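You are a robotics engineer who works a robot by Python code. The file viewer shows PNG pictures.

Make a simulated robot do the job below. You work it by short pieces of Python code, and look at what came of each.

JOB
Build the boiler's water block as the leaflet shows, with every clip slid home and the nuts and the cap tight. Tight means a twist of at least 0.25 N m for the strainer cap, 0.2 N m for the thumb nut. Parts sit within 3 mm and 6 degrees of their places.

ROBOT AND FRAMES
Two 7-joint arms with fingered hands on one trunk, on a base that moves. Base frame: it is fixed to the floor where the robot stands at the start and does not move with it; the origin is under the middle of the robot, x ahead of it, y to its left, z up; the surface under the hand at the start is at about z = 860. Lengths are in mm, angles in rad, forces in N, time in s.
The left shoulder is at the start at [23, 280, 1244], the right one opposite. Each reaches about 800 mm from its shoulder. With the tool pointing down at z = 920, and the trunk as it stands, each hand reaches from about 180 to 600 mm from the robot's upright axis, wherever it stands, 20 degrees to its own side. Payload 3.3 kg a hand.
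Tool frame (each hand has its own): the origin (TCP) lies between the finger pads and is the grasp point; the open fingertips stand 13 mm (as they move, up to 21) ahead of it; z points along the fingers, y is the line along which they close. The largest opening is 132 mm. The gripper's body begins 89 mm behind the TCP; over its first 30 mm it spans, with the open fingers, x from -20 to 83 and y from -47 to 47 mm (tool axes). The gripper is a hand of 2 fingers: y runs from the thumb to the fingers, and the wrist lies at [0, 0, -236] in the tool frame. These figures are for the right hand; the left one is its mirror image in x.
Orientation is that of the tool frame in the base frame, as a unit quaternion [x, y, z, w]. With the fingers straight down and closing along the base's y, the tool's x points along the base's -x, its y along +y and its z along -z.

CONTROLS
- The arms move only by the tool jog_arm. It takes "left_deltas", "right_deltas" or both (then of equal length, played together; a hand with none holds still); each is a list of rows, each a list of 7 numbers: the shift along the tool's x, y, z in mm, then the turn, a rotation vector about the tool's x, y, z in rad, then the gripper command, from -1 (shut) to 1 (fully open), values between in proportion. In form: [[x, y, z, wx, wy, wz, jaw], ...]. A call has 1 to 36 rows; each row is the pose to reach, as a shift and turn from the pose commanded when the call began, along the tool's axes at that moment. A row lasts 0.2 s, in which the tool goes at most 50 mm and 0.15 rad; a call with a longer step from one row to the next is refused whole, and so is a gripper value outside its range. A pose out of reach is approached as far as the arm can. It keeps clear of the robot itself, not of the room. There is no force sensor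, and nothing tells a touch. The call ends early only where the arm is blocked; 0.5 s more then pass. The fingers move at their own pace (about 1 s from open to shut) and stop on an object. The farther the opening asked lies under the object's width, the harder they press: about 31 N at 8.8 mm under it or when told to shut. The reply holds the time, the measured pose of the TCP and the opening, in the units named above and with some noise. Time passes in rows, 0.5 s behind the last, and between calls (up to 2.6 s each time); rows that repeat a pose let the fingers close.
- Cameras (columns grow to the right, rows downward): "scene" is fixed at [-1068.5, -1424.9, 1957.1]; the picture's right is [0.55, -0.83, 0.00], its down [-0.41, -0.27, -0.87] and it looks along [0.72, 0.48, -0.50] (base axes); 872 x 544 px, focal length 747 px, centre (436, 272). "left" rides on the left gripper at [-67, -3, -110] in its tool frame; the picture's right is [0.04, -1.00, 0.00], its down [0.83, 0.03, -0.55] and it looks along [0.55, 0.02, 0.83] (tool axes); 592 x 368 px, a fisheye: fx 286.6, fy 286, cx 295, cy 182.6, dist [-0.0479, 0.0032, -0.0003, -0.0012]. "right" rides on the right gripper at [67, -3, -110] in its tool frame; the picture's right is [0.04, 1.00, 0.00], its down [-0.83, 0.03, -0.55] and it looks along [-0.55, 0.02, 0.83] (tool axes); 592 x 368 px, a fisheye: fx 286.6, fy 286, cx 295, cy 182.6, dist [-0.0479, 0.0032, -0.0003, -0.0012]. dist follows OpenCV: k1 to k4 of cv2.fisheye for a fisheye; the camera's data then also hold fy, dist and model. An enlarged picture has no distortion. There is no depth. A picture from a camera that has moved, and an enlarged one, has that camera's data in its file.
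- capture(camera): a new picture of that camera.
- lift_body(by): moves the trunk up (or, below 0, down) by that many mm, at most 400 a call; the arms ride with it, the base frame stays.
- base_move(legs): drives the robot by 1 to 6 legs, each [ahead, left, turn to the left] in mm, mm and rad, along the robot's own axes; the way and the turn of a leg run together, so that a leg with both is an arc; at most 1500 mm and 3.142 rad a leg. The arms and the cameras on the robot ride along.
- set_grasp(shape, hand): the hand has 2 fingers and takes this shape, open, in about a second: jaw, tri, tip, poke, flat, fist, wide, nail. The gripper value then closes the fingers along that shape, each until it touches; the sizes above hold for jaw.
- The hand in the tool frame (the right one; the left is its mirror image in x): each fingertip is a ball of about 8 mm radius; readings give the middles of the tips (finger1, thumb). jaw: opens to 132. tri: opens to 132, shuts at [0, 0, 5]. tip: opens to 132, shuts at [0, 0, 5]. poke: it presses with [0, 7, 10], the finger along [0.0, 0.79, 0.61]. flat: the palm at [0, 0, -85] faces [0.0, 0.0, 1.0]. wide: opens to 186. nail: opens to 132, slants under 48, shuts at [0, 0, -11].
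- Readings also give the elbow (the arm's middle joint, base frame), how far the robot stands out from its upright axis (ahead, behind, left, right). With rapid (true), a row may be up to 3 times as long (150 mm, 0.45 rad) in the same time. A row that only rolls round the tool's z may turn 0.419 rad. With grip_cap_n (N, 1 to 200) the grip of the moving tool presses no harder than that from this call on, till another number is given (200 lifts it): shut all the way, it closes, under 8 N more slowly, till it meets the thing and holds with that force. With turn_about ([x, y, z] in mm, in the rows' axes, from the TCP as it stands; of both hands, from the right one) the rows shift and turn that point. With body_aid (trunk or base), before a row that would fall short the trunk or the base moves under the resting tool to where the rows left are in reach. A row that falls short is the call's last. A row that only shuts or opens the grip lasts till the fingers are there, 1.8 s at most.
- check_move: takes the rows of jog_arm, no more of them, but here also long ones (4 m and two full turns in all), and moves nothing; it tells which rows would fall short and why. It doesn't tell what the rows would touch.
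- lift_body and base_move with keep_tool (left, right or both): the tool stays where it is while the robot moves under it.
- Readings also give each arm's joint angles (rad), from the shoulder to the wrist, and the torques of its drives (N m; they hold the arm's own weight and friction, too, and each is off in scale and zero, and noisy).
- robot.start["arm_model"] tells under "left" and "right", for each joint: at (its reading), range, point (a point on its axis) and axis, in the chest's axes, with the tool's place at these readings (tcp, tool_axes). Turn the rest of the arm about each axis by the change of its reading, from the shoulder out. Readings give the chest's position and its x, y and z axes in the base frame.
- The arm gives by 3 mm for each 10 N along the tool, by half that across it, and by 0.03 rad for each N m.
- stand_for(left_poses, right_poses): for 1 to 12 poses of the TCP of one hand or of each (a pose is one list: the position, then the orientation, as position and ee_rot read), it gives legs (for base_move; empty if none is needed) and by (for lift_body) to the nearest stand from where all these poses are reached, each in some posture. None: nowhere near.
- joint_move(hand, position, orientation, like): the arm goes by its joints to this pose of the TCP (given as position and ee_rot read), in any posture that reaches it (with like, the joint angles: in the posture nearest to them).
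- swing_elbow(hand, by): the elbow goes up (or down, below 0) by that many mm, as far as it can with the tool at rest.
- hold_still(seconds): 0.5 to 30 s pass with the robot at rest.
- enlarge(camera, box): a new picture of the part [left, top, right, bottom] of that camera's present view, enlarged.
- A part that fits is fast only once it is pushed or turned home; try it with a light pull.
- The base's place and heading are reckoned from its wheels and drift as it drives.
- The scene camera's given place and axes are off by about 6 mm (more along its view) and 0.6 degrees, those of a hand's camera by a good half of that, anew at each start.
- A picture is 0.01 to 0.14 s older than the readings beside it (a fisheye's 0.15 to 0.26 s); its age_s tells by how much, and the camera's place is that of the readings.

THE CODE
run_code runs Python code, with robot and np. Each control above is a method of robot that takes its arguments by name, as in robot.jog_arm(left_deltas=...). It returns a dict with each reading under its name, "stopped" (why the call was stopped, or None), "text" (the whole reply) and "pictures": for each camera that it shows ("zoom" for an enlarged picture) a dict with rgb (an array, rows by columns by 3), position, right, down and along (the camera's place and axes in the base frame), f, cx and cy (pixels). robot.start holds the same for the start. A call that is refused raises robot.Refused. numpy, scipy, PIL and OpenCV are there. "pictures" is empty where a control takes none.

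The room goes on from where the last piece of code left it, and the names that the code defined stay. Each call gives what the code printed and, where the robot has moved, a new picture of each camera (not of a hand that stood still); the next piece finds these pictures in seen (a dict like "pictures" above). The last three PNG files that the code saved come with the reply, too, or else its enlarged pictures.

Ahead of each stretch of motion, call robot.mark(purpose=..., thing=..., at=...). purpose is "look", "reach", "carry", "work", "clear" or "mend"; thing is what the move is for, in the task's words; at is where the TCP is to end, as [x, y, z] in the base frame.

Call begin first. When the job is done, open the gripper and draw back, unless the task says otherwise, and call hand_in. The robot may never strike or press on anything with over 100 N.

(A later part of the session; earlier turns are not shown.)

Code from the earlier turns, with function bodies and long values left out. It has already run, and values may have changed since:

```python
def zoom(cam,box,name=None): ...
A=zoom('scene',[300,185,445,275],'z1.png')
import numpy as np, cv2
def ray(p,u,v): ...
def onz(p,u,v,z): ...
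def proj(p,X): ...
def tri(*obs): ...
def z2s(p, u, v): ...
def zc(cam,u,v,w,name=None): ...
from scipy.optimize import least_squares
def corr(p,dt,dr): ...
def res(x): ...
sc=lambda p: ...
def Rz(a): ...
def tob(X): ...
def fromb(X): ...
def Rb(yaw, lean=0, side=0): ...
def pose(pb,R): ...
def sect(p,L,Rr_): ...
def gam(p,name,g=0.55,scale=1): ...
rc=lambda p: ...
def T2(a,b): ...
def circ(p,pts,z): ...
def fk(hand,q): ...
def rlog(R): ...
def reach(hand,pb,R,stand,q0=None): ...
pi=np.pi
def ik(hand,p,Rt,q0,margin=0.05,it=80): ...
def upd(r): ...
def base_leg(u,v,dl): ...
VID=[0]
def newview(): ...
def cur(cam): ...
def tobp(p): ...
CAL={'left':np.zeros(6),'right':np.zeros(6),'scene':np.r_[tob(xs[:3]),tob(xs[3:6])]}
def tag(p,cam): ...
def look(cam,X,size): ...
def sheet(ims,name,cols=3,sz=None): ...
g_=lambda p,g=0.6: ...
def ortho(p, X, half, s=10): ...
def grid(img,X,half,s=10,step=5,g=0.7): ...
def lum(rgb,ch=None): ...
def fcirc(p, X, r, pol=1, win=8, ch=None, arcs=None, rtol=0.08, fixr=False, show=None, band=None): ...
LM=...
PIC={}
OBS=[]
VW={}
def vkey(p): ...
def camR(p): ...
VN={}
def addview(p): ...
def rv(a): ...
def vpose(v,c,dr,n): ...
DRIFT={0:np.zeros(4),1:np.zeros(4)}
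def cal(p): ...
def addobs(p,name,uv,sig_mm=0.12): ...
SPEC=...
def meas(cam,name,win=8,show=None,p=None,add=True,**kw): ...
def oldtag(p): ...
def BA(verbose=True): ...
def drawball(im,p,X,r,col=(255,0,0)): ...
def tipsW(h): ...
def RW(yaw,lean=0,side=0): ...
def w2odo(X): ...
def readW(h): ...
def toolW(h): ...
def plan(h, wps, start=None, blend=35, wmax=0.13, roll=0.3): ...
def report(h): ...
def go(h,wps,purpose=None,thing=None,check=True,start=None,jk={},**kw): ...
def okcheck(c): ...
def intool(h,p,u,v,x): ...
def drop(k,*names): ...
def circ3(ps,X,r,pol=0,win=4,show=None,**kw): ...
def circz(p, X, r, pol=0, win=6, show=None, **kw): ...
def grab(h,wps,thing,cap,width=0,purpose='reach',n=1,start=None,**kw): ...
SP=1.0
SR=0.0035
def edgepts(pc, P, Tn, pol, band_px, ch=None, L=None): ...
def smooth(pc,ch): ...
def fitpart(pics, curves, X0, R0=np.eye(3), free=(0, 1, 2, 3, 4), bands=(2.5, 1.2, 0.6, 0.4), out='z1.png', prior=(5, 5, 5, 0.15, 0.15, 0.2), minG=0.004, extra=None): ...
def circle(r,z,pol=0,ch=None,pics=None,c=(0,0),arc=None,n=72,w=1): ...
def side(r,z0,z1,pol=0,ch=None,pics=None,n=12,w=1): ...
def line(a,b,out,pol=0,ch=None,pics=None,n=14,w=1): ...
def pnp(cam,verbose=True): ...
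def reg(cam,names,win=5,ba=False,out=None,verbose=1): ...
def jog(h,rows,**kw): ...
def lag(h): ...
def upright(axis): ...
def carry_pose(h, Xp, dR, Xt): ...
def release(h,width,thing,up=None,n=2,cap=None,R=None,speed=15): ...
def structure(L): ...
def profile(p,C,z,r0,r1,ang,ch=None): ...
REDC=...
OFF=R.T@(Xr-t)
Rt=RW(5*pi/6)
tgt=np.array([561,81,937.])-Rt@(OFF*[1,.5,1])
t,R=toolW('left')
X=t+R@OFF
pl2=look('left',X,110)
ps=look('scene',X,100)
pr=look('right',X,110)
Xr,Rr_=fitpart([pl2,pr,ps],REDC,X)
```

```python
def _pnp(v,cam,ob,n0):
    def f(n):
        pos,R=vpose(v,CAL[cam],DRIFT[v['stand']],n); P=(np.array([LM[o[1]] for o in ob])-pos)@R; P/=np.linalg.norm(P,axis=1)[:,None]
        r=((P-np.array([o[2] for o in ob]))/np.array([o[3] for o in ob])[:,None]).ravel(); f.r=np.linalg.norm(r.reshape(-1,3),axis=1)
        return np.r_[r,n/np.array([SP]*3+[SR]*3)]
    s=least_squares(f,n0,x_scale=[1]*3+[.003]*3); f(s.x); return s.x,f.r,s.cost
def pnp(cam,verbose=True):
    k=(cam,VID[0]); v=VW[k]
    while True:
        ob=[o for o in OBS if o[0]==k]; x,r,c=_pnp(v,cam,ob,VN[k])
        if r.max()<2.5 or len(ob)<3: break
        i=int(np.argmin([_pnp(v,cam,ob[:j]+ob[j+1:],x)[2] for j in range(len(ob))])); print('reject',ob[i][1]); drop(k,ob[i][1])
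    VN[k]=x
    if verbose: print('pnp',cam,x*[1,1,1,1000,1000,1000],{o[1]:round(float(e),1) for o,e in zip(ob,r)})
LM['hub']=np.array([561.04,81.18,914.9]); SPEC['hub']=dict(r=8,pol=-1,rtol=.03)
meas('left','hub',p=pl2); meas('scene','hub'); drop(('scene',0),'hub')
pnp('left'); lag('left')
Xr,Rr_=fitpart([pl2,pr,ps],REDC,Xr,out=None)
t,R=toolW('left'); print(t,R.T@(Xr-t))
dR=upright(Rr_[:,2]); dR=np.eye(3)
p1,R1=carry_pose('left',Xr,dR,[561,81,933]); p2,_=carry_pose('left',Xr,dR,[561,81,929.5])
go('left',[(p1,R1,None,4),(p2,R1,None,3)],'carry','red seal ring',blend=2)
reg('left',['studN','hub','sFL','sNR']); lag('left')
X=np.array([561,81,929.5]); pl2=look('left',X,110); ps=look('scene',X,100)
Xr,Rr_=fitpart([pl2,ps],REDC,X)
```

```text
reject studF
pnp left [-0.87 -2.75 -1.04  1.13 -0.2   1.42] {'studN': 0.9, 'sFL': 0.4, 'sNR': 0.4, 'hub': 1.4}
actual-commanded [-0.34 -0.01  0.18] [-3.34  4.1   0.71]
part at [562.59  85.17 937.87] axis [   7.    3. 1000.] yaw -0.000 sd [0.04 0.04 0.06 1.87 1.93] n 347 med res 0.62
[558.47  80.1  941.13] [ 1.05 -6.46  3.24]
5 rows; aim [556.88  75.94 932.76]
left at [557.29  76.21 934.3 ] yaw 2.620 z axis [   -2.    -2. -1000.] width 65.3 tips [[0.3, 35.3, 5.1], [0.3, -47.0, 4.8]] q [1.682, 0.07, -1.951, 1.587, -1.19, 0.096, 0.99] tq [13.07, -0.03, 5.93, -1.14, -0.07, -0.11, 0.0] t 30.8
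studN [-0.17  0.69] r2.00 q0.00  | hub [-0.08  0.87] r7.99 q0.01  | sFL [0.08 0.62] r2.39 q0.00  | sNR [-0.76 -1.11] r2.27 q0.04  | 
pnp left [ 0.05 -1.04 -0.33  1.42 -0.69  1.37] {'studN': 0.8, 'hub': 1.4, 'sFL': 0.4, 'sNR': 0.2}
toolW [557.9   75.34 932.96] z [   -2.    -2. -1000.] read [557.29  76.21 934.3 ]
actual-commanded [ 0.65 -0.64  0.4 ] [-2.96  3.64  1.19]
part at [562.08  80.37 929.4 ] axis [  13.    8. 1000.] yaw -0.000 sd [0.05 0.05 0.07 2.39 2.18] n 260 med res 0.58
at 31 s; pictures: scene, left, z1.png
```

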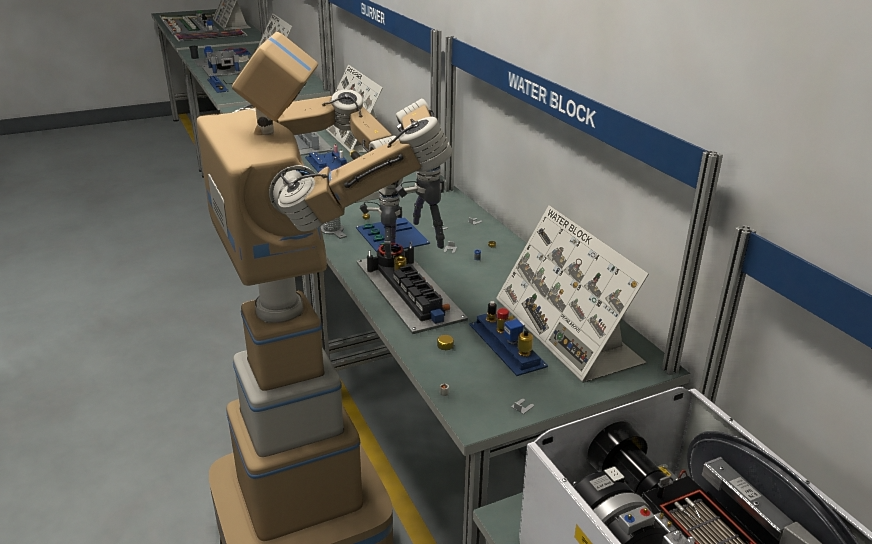

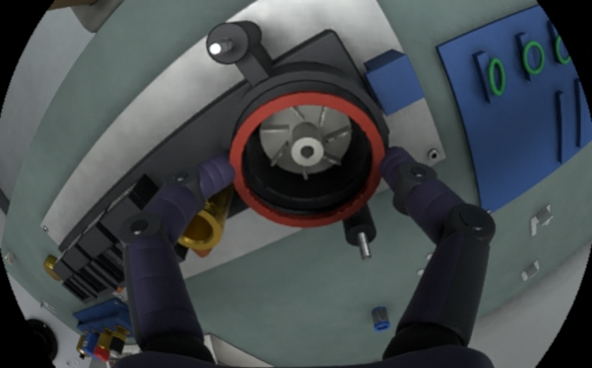

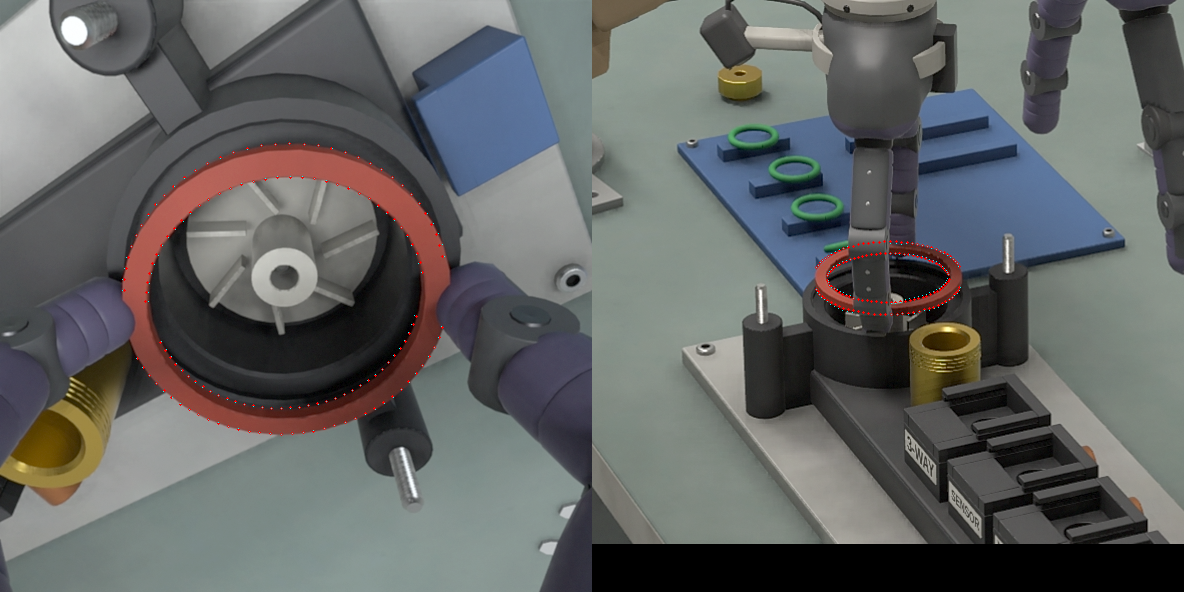

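```python
p1,R1=carry_pose('left',Xr,np.eye(3),[561,81,928.6])
go('left',[(p1,R1,None,1.5)],'carry','red seal ring',jk=dict(grip_cap_n=2.5))
reg('left',['studN','hub','sFL','sNR']); lag('left')
X=np.array([561,81,928.6]); pl2=look('left',X,110); ps=look('scene',X,100)
Xr,Rr_=fitpart([pl2,ps],REDC,X)
```

```text
2 rows; aim [556.82  75.97 932.16]
left at [557.13  77.4  933.7 ] yaw 2.620 z axis [   -2.    -2. -1000.] width 65.9 tips [[0.3, 36.6, 6.1], [0.3, -47.0, 4.8]] q [1.681, 0.072, -1.951, 1.592, -1.19, 0.093, 0.993] tq [12.86, 0.52, 5.79, -1.38, -0.04, -0.03, -0.01] t 31.6
studN [-0.77  1.23] r2.00 q0.04  | hub [-0.06  1.59] r8.07 q0.02  | sFL [0.25 1.96] r2.41 q0.00  | sNR [-0.7  -3.38] r2.29 q0.04  | 
pnp left [ 0.64 -2.01 -1.41  2.27 -0.59 -0.57] {'studN': 0.8, 'hub': 1.5, 'sFL': 0.4, 'sNR': 0.3}
toolW [556.71  75.61 932.62] z [   -1.    -3. -1000.] read [557.13  77.4  933.7 ]
actual-commanded [ 0.54 -1.    0.86] [-3.53  3.24  0.37]
part at [560.79  80.45 928.88] axis [  12.    6. 1000.] yaw -0.000 sd [0.05 0.04 0.08 2.43 2.23] n 258 med res 0.68
at 32 s; pictures: scene, z1.png
```

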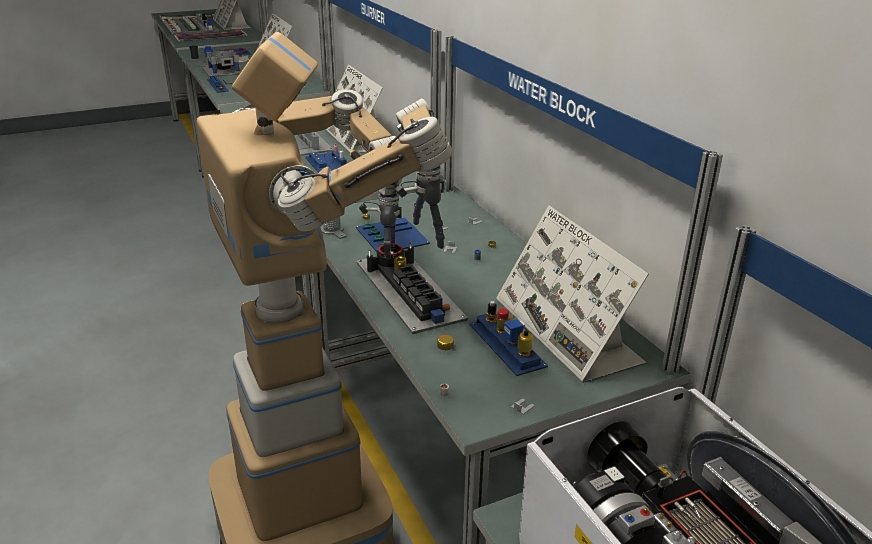

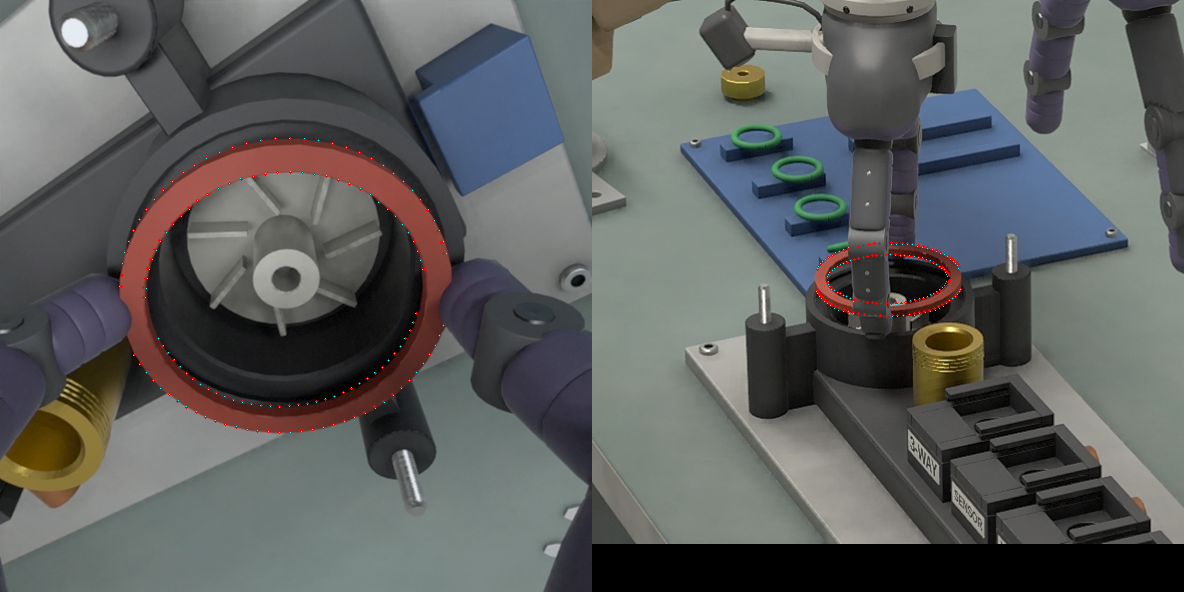

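```python
release('left',100,'red seal ring',n=1)
X=np.array([561,81,917.7]); reg('left',['studN','hub','sFL','sNR'])
pl2=look('left',X,110); ps=look('scene',X,100)
Xr,Rr_=fitpart([pl2,ps],REDC[:2]+REDC[3:],X)
```

```text
left at [557.27  77.37 933.8 ] yaw 2.620 z axis [   -2.    -2. -1000.] width 98.6 tips [[0.0, 58.2, 4.7], [0.3, -58.1, 4.9]] q [1.681, 0.072, -1.951, 1.592, -1.19, 0.093, 0.993] tq [12.72, -0.1, 5.54, -1.04, -0.05, -0.07, -0.04] t 32.9
studN [-0.34  0.99] r2.00 q0.03  | hub [0.56 1.39] r8.08 q0.01  | sFL [0.96 1.95] r2.39 q0.01  | sNR [-0.2  -4.29] r2.30 q0.04  | 
pnp left [ 0.22 -1.88 -1.75  2.3  -0.47 -0.78] {'studN': 0.9, 'hub': 1.4, 'sFL': 0.3, 'sNR': 0.3}
toolW [556.26  75.76 932.36] z [   -2.    -3. -1000.] read [557.27  77.37 933.8 ]
part at [560.51  80.86 917.96] axis [   6.    3. 1000.] yaw -0.000 sd [0.05 0.06 0.07 2.58 2.43] n 197 med res 0.40
at 33 s; pictures: scene, left, z1.png
```

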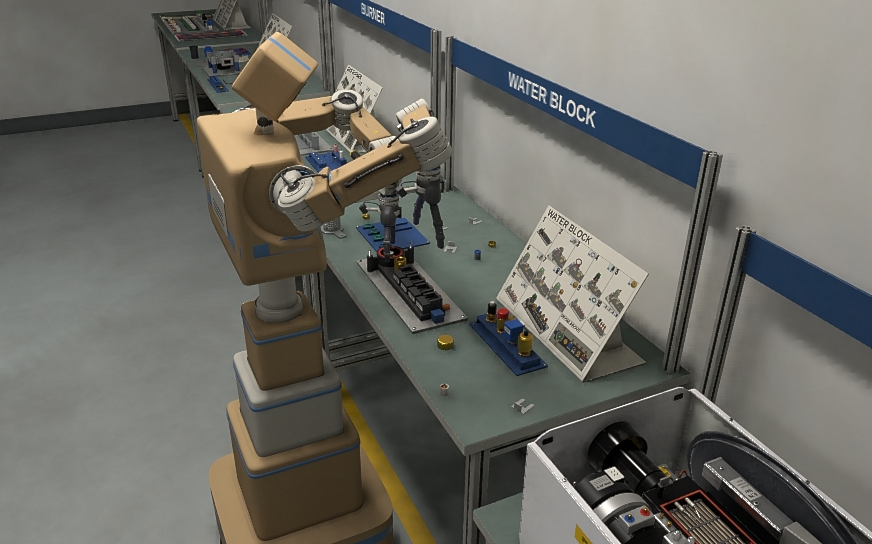

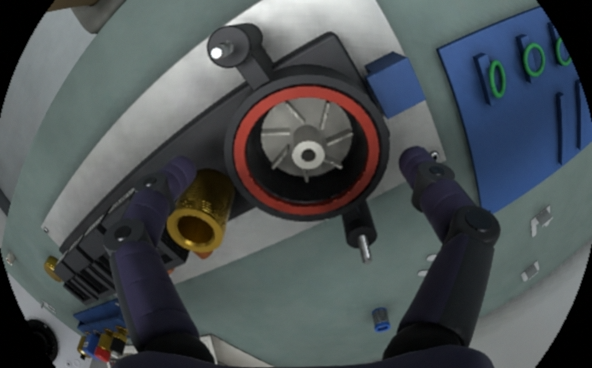

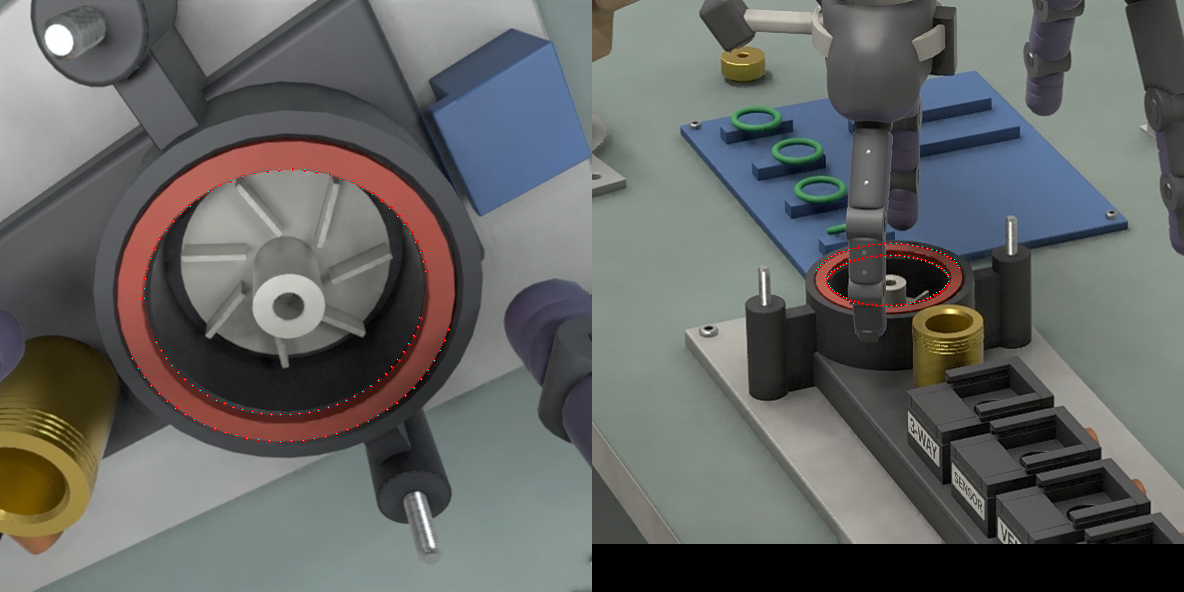

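```python
def oldscene(p):
    q=tobp(p); q['cam']='scene'; q['vid']=0; q['stand']=0; return q
As=oldscene(A); pm=PIC['left',1,'motor']
print('disc',tri((cal(As),188,123),(cal(pm),301,350)))
print('hole',tri((cal(As),249,303),(cal(pm),530,215)))
for nme,(u,v) in dict(c1=(236,131),c2=(203,105),c3=(167,147)).items(): print(nme,onz(cal(As),u,v,951))
print(onz(cal(pm),229,318,951),onz(cal(pm),321,299,951))
print('earF',onz(cal(As),131,218,866))
reg('right',['sNR','brass','sFR'])
ps=look('scene',[484,420,900],200); pr=look('right',[484,420,900],250); pl=look('left',[484,420,900],200)
sheet([ps.copy()|{'rgb':ps['rgb'][:,140:732]},pr,pl],'z1.png')
```

```text
disc (array([487.21, 416.9 , 947.11]), [0.96, 0.96])
hole (array([496.65, 353.9 , 862.93]), [0.01, 0.01])
c1 [504.97 385.66 951.  ]
c2 [499.65 426.11 951.  ]
c3 [464.34 380.8  951.  ]
[506.68 434.84 951.  ] [514.44 394.97 951.  ]
earF [469.12 477.94 866.  ]
sNR [ 0.36 -0.19] r2.35 q0.01  | brass [ 0.1 -0.9] r16.99 q0.05  | sFR [ 0.06 -0.23] r2.28 q0.00  | 
pnp right [-0.21  0.06  0.74  0.72  0.37  0.01] {'sNR': 0.2, 'brass': 0.1, 'sFR': 0.1}
toolW [ 553.53 -201.66 1116.04] z [   -2.     2. -1000.] read [ 553.44 -201.   1116.7 ]
at 33 s; pictures: z1.png
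```

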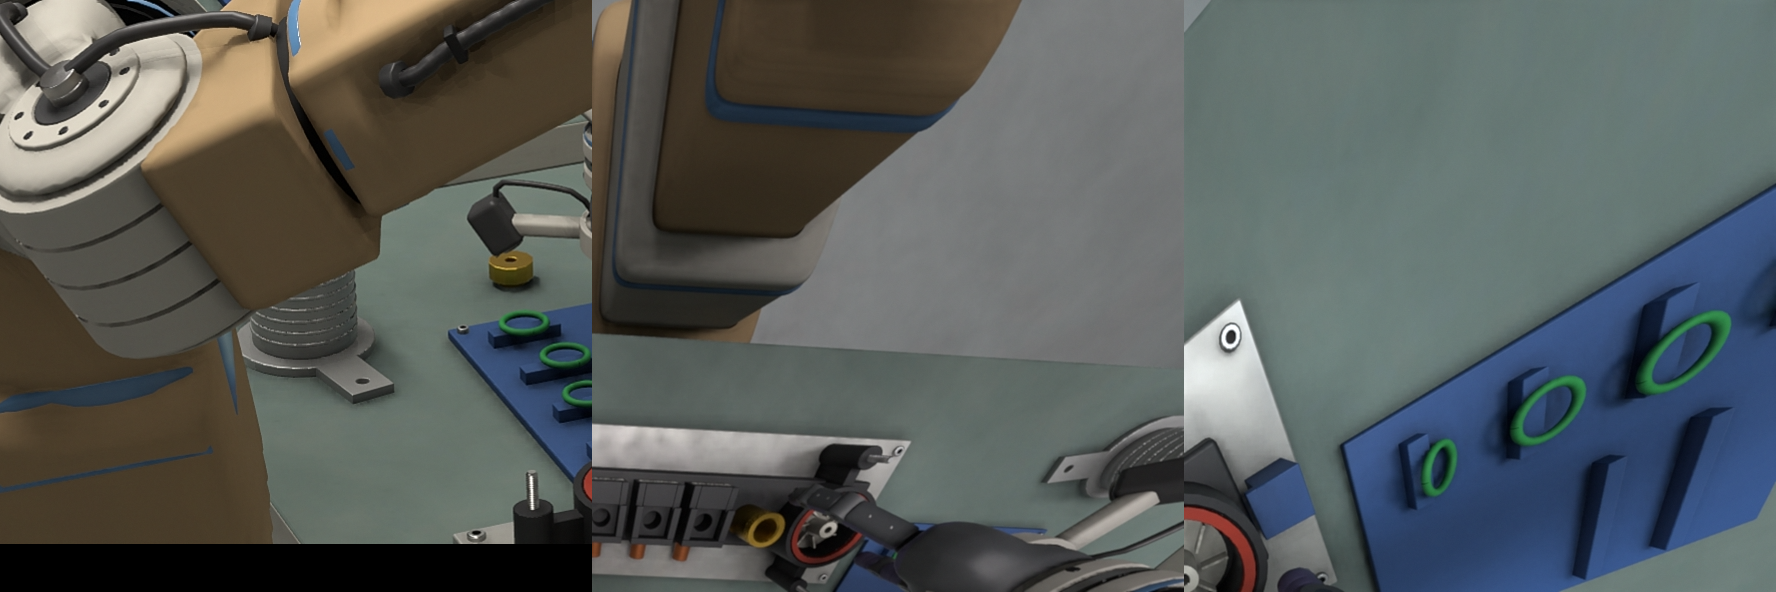

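```python
t,R=toolW('left')
go('left',[(t+[0,8,62],RW(5*pi/6+.05),None,25),([485,418,985],RW(pi+.18),72,42)],'reach','pump head',blend=40)
```

```text
13 rows; aim [485. 418. 985.]
left at [486.05 419.92 985.3 ] yaw -2.960 z axis [    0.     4. -1000.] width 72.0 tips [[-0.5, 43.9, 4.8], [0.0, -45.4, 4.7]] q [2.009, 1.227, -2.128, 2.063, -1.375, 0.051, 0.979] tq [7.82, -3.92, 6.1, -0.99, -0.06, -0.04, -0.11] t 36.7
at 37 s; pictures: scene, left
```

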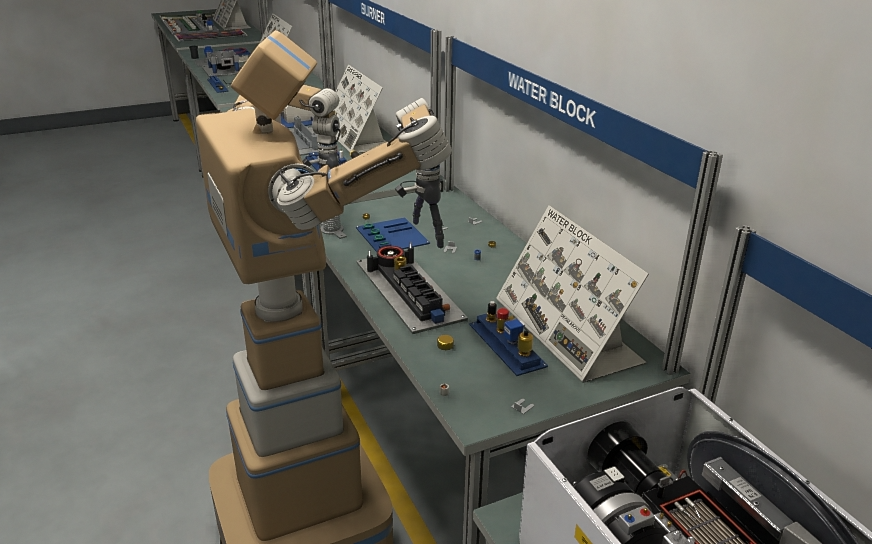

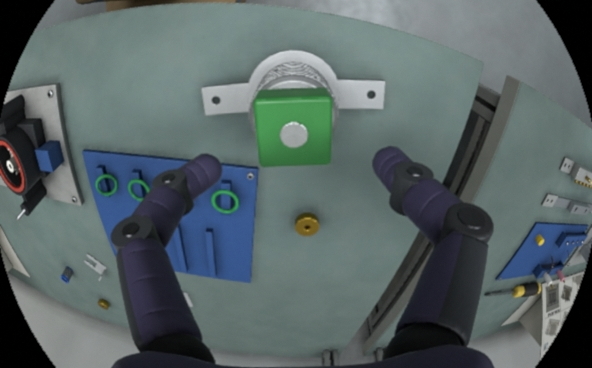

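```python
reg('left',['sNL','sFL','tS1','hub','g4'],ba=True); lag('left')
pM=look('left',[485,418,900],180); pT=look('left',[485,418,946],70)
sh=[]
pE1=look('left',[496.6,353.9,863],50); pE2=look('left',[473,483,863],50)
print('hole1',circ3([pE1,pm,As],[496.6,353.9,863],3.5,1,show=sh))
print('hole2',fcirc(cal(pE2),[473,483,863.5],3.5,1,show=sh))
print('disc',circ3([pT,pm],[485.5,418,947],8,0,show=sh))
pN=look('left',[622,454,870],50); pNs=look('scene',[622,454,870],50)
print('nut',circ3([pN,PIC['left',1,'nut1'],pNs],[622,454,870],3,1,show=sh))
sheet(sh,'z1.png',5); sheet([pM,pT,pN],'z2.png')
```

```text
sNL [ 2.8  -1.49] r2.35 q0.04  | sFL [ 3.66 -1.53] r2.33 q0.04  | tS1 [ 3.38 -0.43] r1.64 q0.00  | hub [ 3.19 -1.5 ] r8.19 q0.05  | g4 [ 3.5  -0.41] r14.49 q0.18 DROPPED | 
rms 0.36 worst [(('left', 1), 'shaft', np.float64(1.8)), (('right', 0), 'brass', np.float64(1.1)), (('right', 0), 'studN', np.float64(1.0)), (('scene', 0), 'brass', np.float64(1.0))]
left [-0.63 -0.63  1.47] [2.64 2.91 3.98] sd [0.47 0.97 1.37] [1.31 1.52 1.88]
right [ 0.97 -0.47 -1.93] [-4.7  -6.13  0.05] sd [0.77 1.23 1.44] [1.7  1.85 2.12]
scene [-3.73  5.59 -0.78] [  4.98 -12.26  -4.6 ] sd [2.36 1.59 3.22] [0.86 1.48 0.61]
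stand 0 [-0.4   0.17  0.16 -0.  ]
stand 1 [-0.88 -1.53 13.52  0.  ]
('left', 9) [-0.7  -1.51 -0.59  0.2   0.15  1.18]
('left', 10) [ 0.19  0.19  0.12  0.48 -0.42  1.13]
('left', 11) [ 0.79 -0.77 -0.96  1.33 -0.32 -0.81]
('left', 12) [ 0.37 -0.64 -1.31  1.36 -0.2  -1.02]
('left', 13) [-1.41  1.23 -0.33  0.27  1.06  0.32]
('right', 0) [-0.    0.   -0.38  1.48 -2.73 -0.  ]
('right', 1) [ 0.19  0.68 -0.38 -0.56  0.26  1.36]
('right', 4) [ 0.02 -0.3  -0.42 -1.62  0.29 -0.87]
('right', 5) [-0.12 -0.3  -0.3  -1.69  0.39 -0.89]
('right', 7) [ 0.01  0.03  0.57  0.5  -0.89 -0.81]
('right', 9) [-0.17 -0.03  0.59  0.49  0.33 -0.25]
('right', 12) [-0.17  0.07  0.54  0.64  0.31 -0.2 ]
toolW [486.48 418.21 985.41] z [   -3.     5. -1000.] read [485.36 418.77 985.3 ]
actual-commanded [ 1.59 -0.49  0.09] [1.23 6.6  4.93]
hole1 (array([496.92, 353.24, 863.48]), [3.88, 3.6, 3.48], [0.11, 0.12, 0.11])
hole2 (array([473.7 , 483.19, 863.5 ]), np.float64(3.8896670940606906), np.float64(0.04688326214980455))
disc (array([485.54, 418.13, 946.24]), [7.7, 7.59], [0.09, 0.09])
nut (array([619.88, 451.49, 871.55]), [3.33, 3.78, 3.01], [0.23, 0.26, 0.12])
at 37 s; pictures: z1.png, z2.png
```

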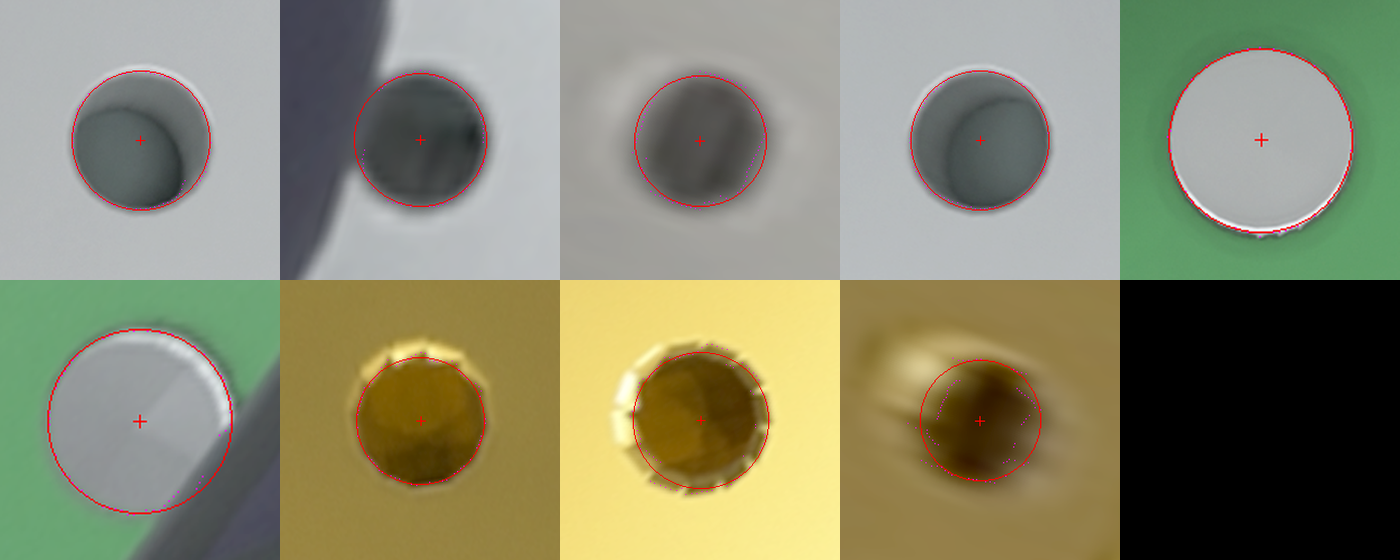

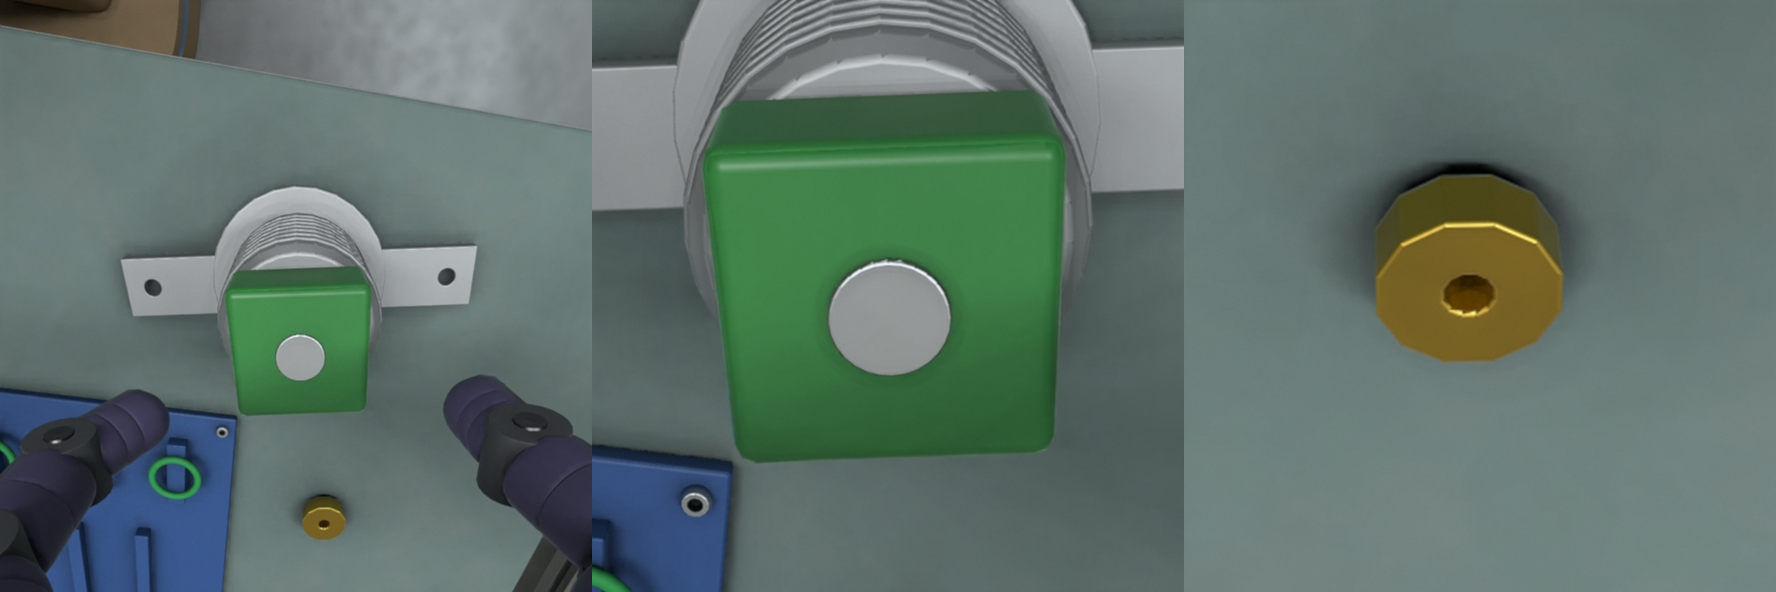

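```python
h1=np.array([496.92,353.24,863.5]);h2=np.array([473.7,483.19,863.5]); mc=(h1+h2)/2; ya=np.arctan2(*(h2-h1)[1::-1]); print(mc,ya)
Rt=RW(ya+pi/2)
grab('left',[(np.array([mc[0],mc[1],943.]),Rt,62,15)],'pump head',30)
reg('left',['sNL','sFL','tS1']); lag('left')
MOTC=[circle(3.9,0,1,c=(66,0),pics=[0]),circle(3.9,0,1,c=(-66,0),pics=[1]),circle(7.7,82.75,-1,[1,-.5,1],pics=[2])]
def motorpics(X,R): return [look('left',X+R@[66,0,0],45),look('left',X+R@[-66,0,0],45),look('left',X+R@[0,0,82],60)]
Xm,Rm=fitpart(motorpics(mc,Rz(ya)),MOTC,mc,Rz(ya),free=range(6))
```

```text
[485.31 418.22 863.5 ] 1.7476143793382524
7 rows; aim [485.31 418.22 943.  ]
left at [485.11 417.3  942.2 ] yaw -2.965 z axis [    3.    -3. -1000.] width 39.3 tips [[-0.6, 26.2, 5.2], [-0.2, -27.1, 5.0]] q [1.873, 1.22, -2.157, 2.018, -1.244, -0.045, 0.93] tq [8.35, -3.27, 6.2, -0.24, 0.28, 0.17, 0.02] t 39.6
sNL [-1.1   0.06] r2.10 q0.10 DROPPED | sFL [-0.82 -0.15] r2.29 q0.04  | tS1 [-1.31  0.05] r1.63 q0.00  | 
pnp left [ 0.85 -0.27  0.07  1.82 -1.36 -0.46] {'sFL': 0.1, 'tS1': 0.2}
toolW [485.83 417.32 941.2 ] z [    4.    -2. -1000.] read [485.11 417.3  942.2 ]
actual-commanded [ 1.83 -1.34 -1.7 ] [-0.88  2.82  2.9 ]
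part at [485.54 418.16 863.08] axis [  -2.    0. 1000.] yaw 1.747 sd [0.02 0.01 0.04 0.23 0.33 0.21] n 216 med res 0.31
at 40 s; pictures: scene, left, z1.png
```

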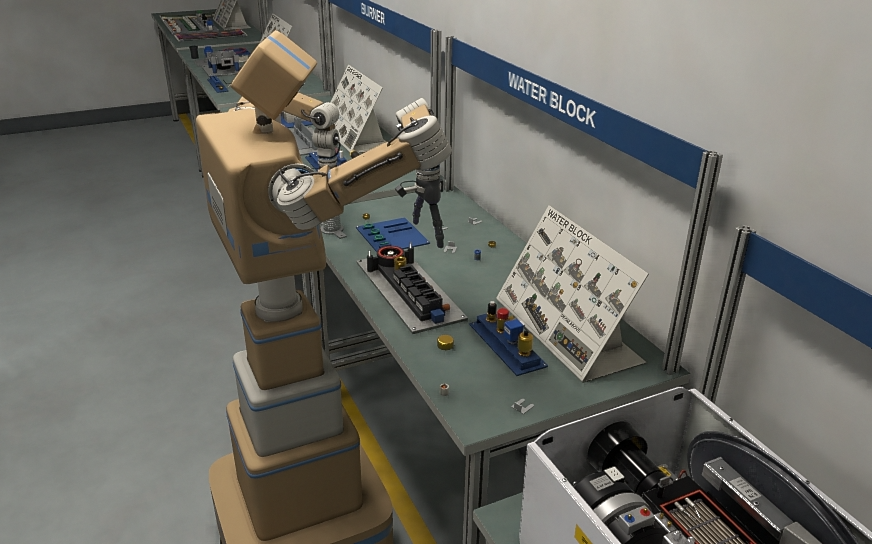

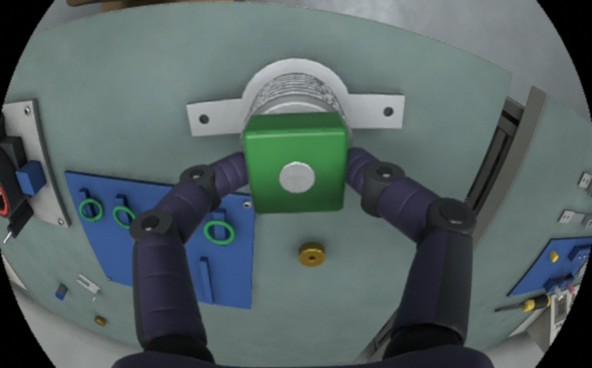

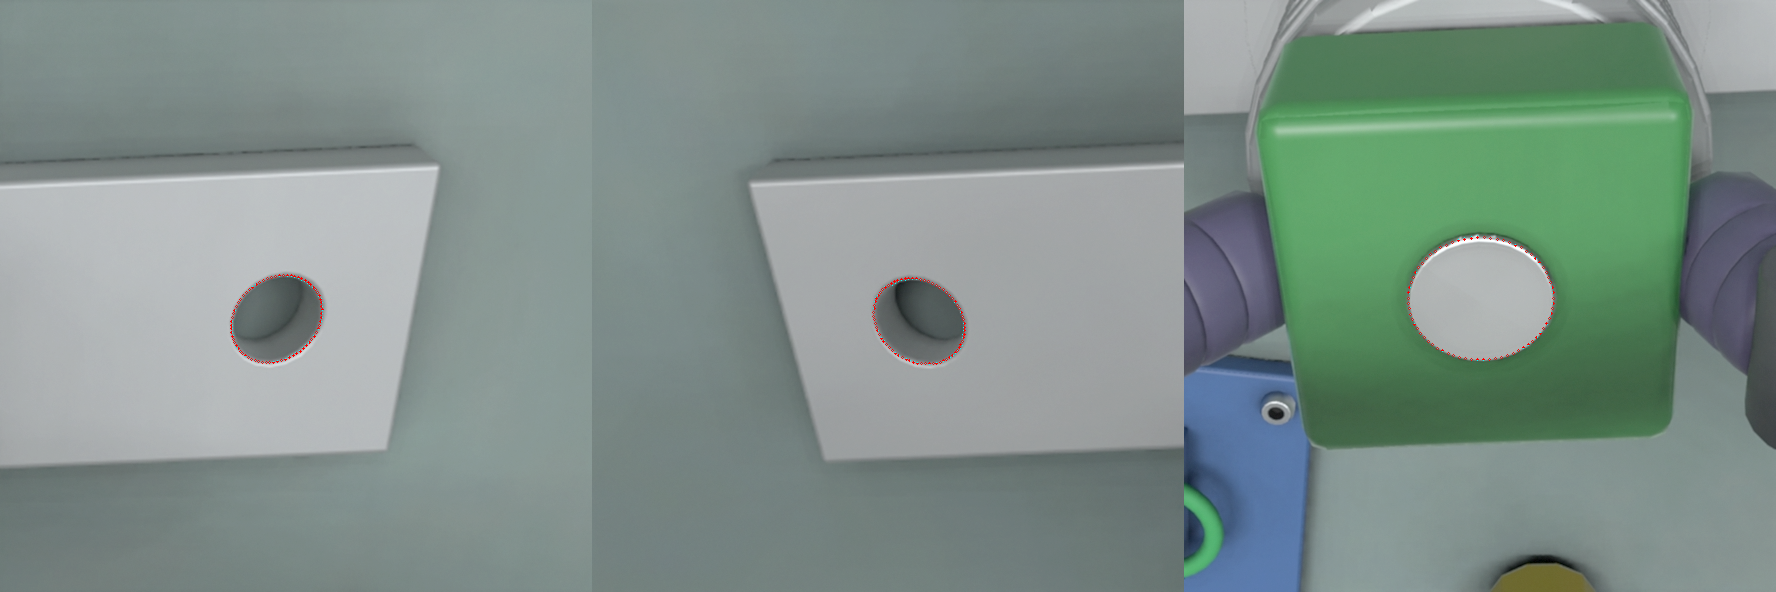

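```python
t,R=toolW('left'); MOFF=(R.T@(Xm-t),R.T@Rm)
def toolfor(off,X,Rp): 
    Rt=Rp@off[1].T; return np.array(X,float)-Rt@off[0],Rt
pT_,RT_=toolfor(MOFF,[561,81,949],np.eye(3))
go('left',[(t+[0,0,25],R,None,12),(t+[15,-50,97],Rz(-.35)@R,None,30),(pT_+[0,0,13],RT_,None,32),(pT_,RT_,None,8)],'carry','pump head',blend=[10,50,6])
```

```text
20 rows; aim [ 560.1    80.74 1027.13]
left at [ 558.8    81.82 1030.  ] yaw 1.567 z axis [   -4.    -3. -1000.] width 38.8 tips [[-0.6, 26.2, 5.2], [-0.2, -27.1, 5.0]] q [2.012, 0.086, -2.004, 1.721, -1.119, 0.37, 0.044] tq [15.31, 1.75, 7.4, -2.99, -0.01, -0.14, 0.02] t 44.7
at 45 s; pictures: scene, left
```

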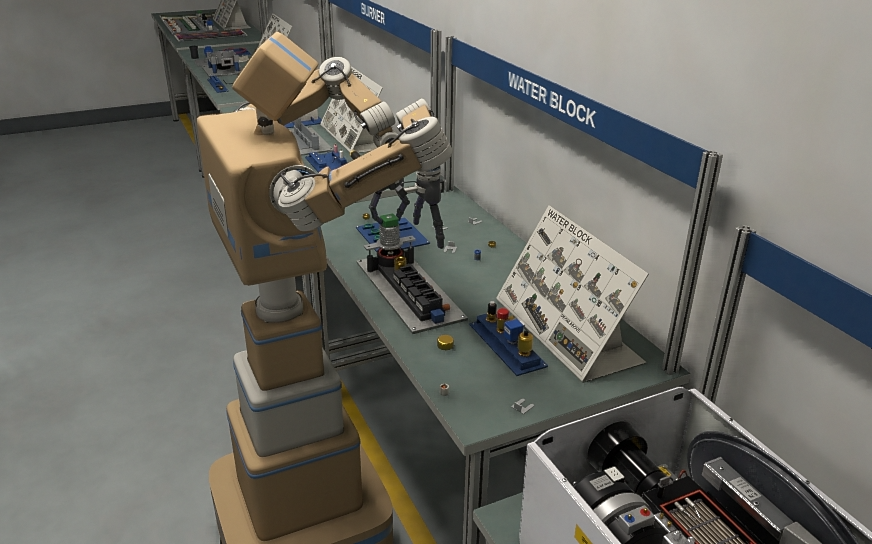

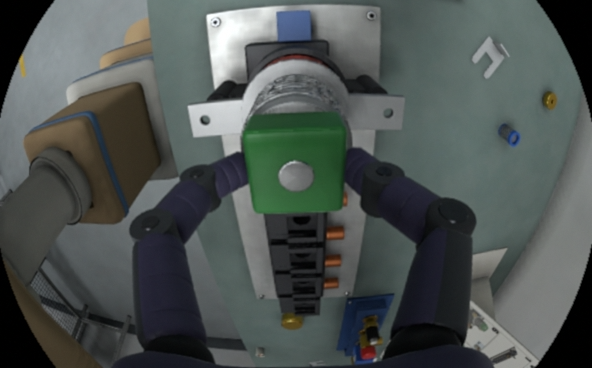

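```python
reg('left',['sNL','sFL','sNR','sFR','rS1']); lag('left')
t,R=toolW('left'); X=t+R@MOFF[0]; Rp=R@MOFF[1]
MOTC2=MOTC+[circle(3.9,0,1,c=(66,0),pics=[3]),circle(3.9,0,1,c=(-66,0),pics=[3])]
ps=look('scene',X,100)
Xm,Rm=fitpart(motorpics(X,Rp)+[ps],MOTC2,X,Rp,free=range(6))
```

```text
sNL [-0.17  1.33] r2.39 q0.00  | sFL [-0.29  0.79] r2.38 q0.00  | sNR [-1.58  2.62] r2.21 q0.04  | sFR [-1.97  2.21] r2.15 q0.04  | rS1 [-2.2   2.22] r1.35 q0.03  | 
pnp left [ 0.17 -0.63  0.21 -1.61 -0.28  3.76] {'sNL': 0.1, 'sFL': 0.0, 'sNR': 0.3, 'sFR': 0.4, 'rS1': 0.3}
toolW [ 558.92   80.67 1029.43] z [   -3.    -0. -1000.] read [ 558.8    81.82 1030.  ]
actual-commanded [ 1.87 -1.11  0.69] [0.68 2.97 3.46]
part at [560.16  80.09 950.72] axis [  -4.   15. 1000.] yaw -0.000 sd [0.01 0.02 0.03 0.39 0.25 0.24] n 360 med res 0.68
at 45 s; pictures: z1.png
```

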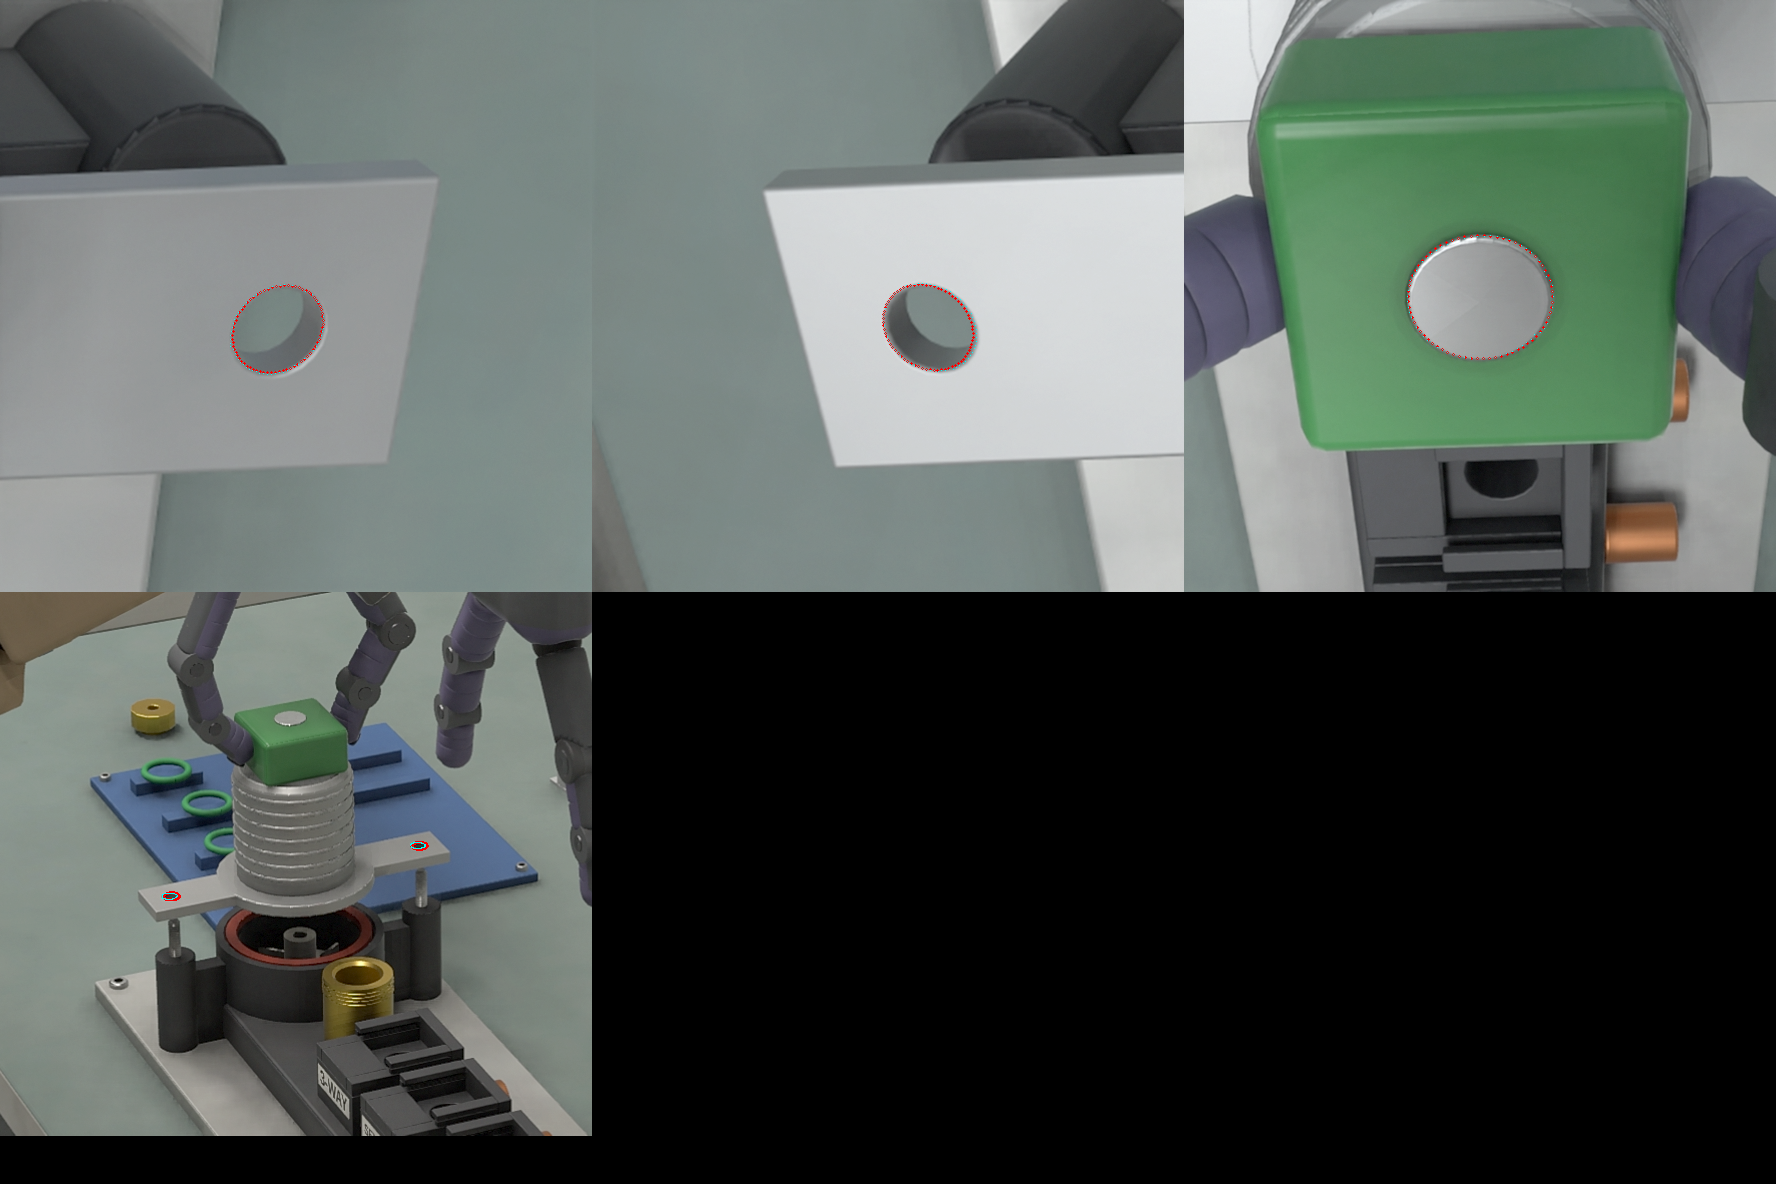

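```python
t,R=toolW('left'); MOFF=(R.T@(Xm-t),R.T@Rm)
p1,R1=toolfor(MOFF,[561,81,945.5],np.eye(3)); p2,_=toolfor(MOFF,[561,81,936],np.eye(3))
go('left',[(p1,R1,None,3),(p2,R1,None,3)],'carry','pump head',blend=1,wmax=.02)
reg('left',['sNL','sFL','sNR','sFR']); lag('left')
t,R=toolW('left'); X=t+R@MOFF[0]; Rp=R@MOFF[1]
Xm,Rm=fitpart(motorpics(X,Rp),MOTC,X,Rp,free=range(6),bands=(1,.6,.4))
```

```text
7 rows; aim [ 560.1    80.41 1014.72]
left at [ 559.07   80.09 1014.9 ] yaw 1.568 z axis [  -10.    10. -1000.] width 38.8 tips [[-0.6, 26.2, 5.2], [-0.2, -27.1, 5.0]] q [1.979, 0.063, -2.025, 1.691, -1.112, 0.351, 0.035] tq [14.89, 0.96, 7.07, -2.98, -0.03, 0.02, 0.06] t 46.5
sNL [ 0.09 -0.41] r2.39 q0.00  | sFL [-0.28 -0.28] r2.38 q0.01  | sNR [0.36 0.56] r2.21 q0.04  | sFR [0.13 0.48] r2.18 q0.04  | 
pnp left [ 0.23  0.28  0.59  0.16  0.5  -0.8 ] {'sNL': 0.1, 'sFL': 0.1, 'sNR': 0.3, 'sFR': 0.2}
toolW [ 559.66   81.83 1015.14] z [   -9.    12. -1000.] read [ 559.07   80.09 1014.9 ]
actual-commanded [1.39 0.32 1.11] [-2.3   5.36 -0.35]
part at [560.51  81.61 936.23] axis [   2.    8. 1000.] yaw -0.003 sd [0.01 0.02 0.04 0.39 0.28 0.26] n 216 med res 0.71
at 47 s; pictures: scene, left, z1.png
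```

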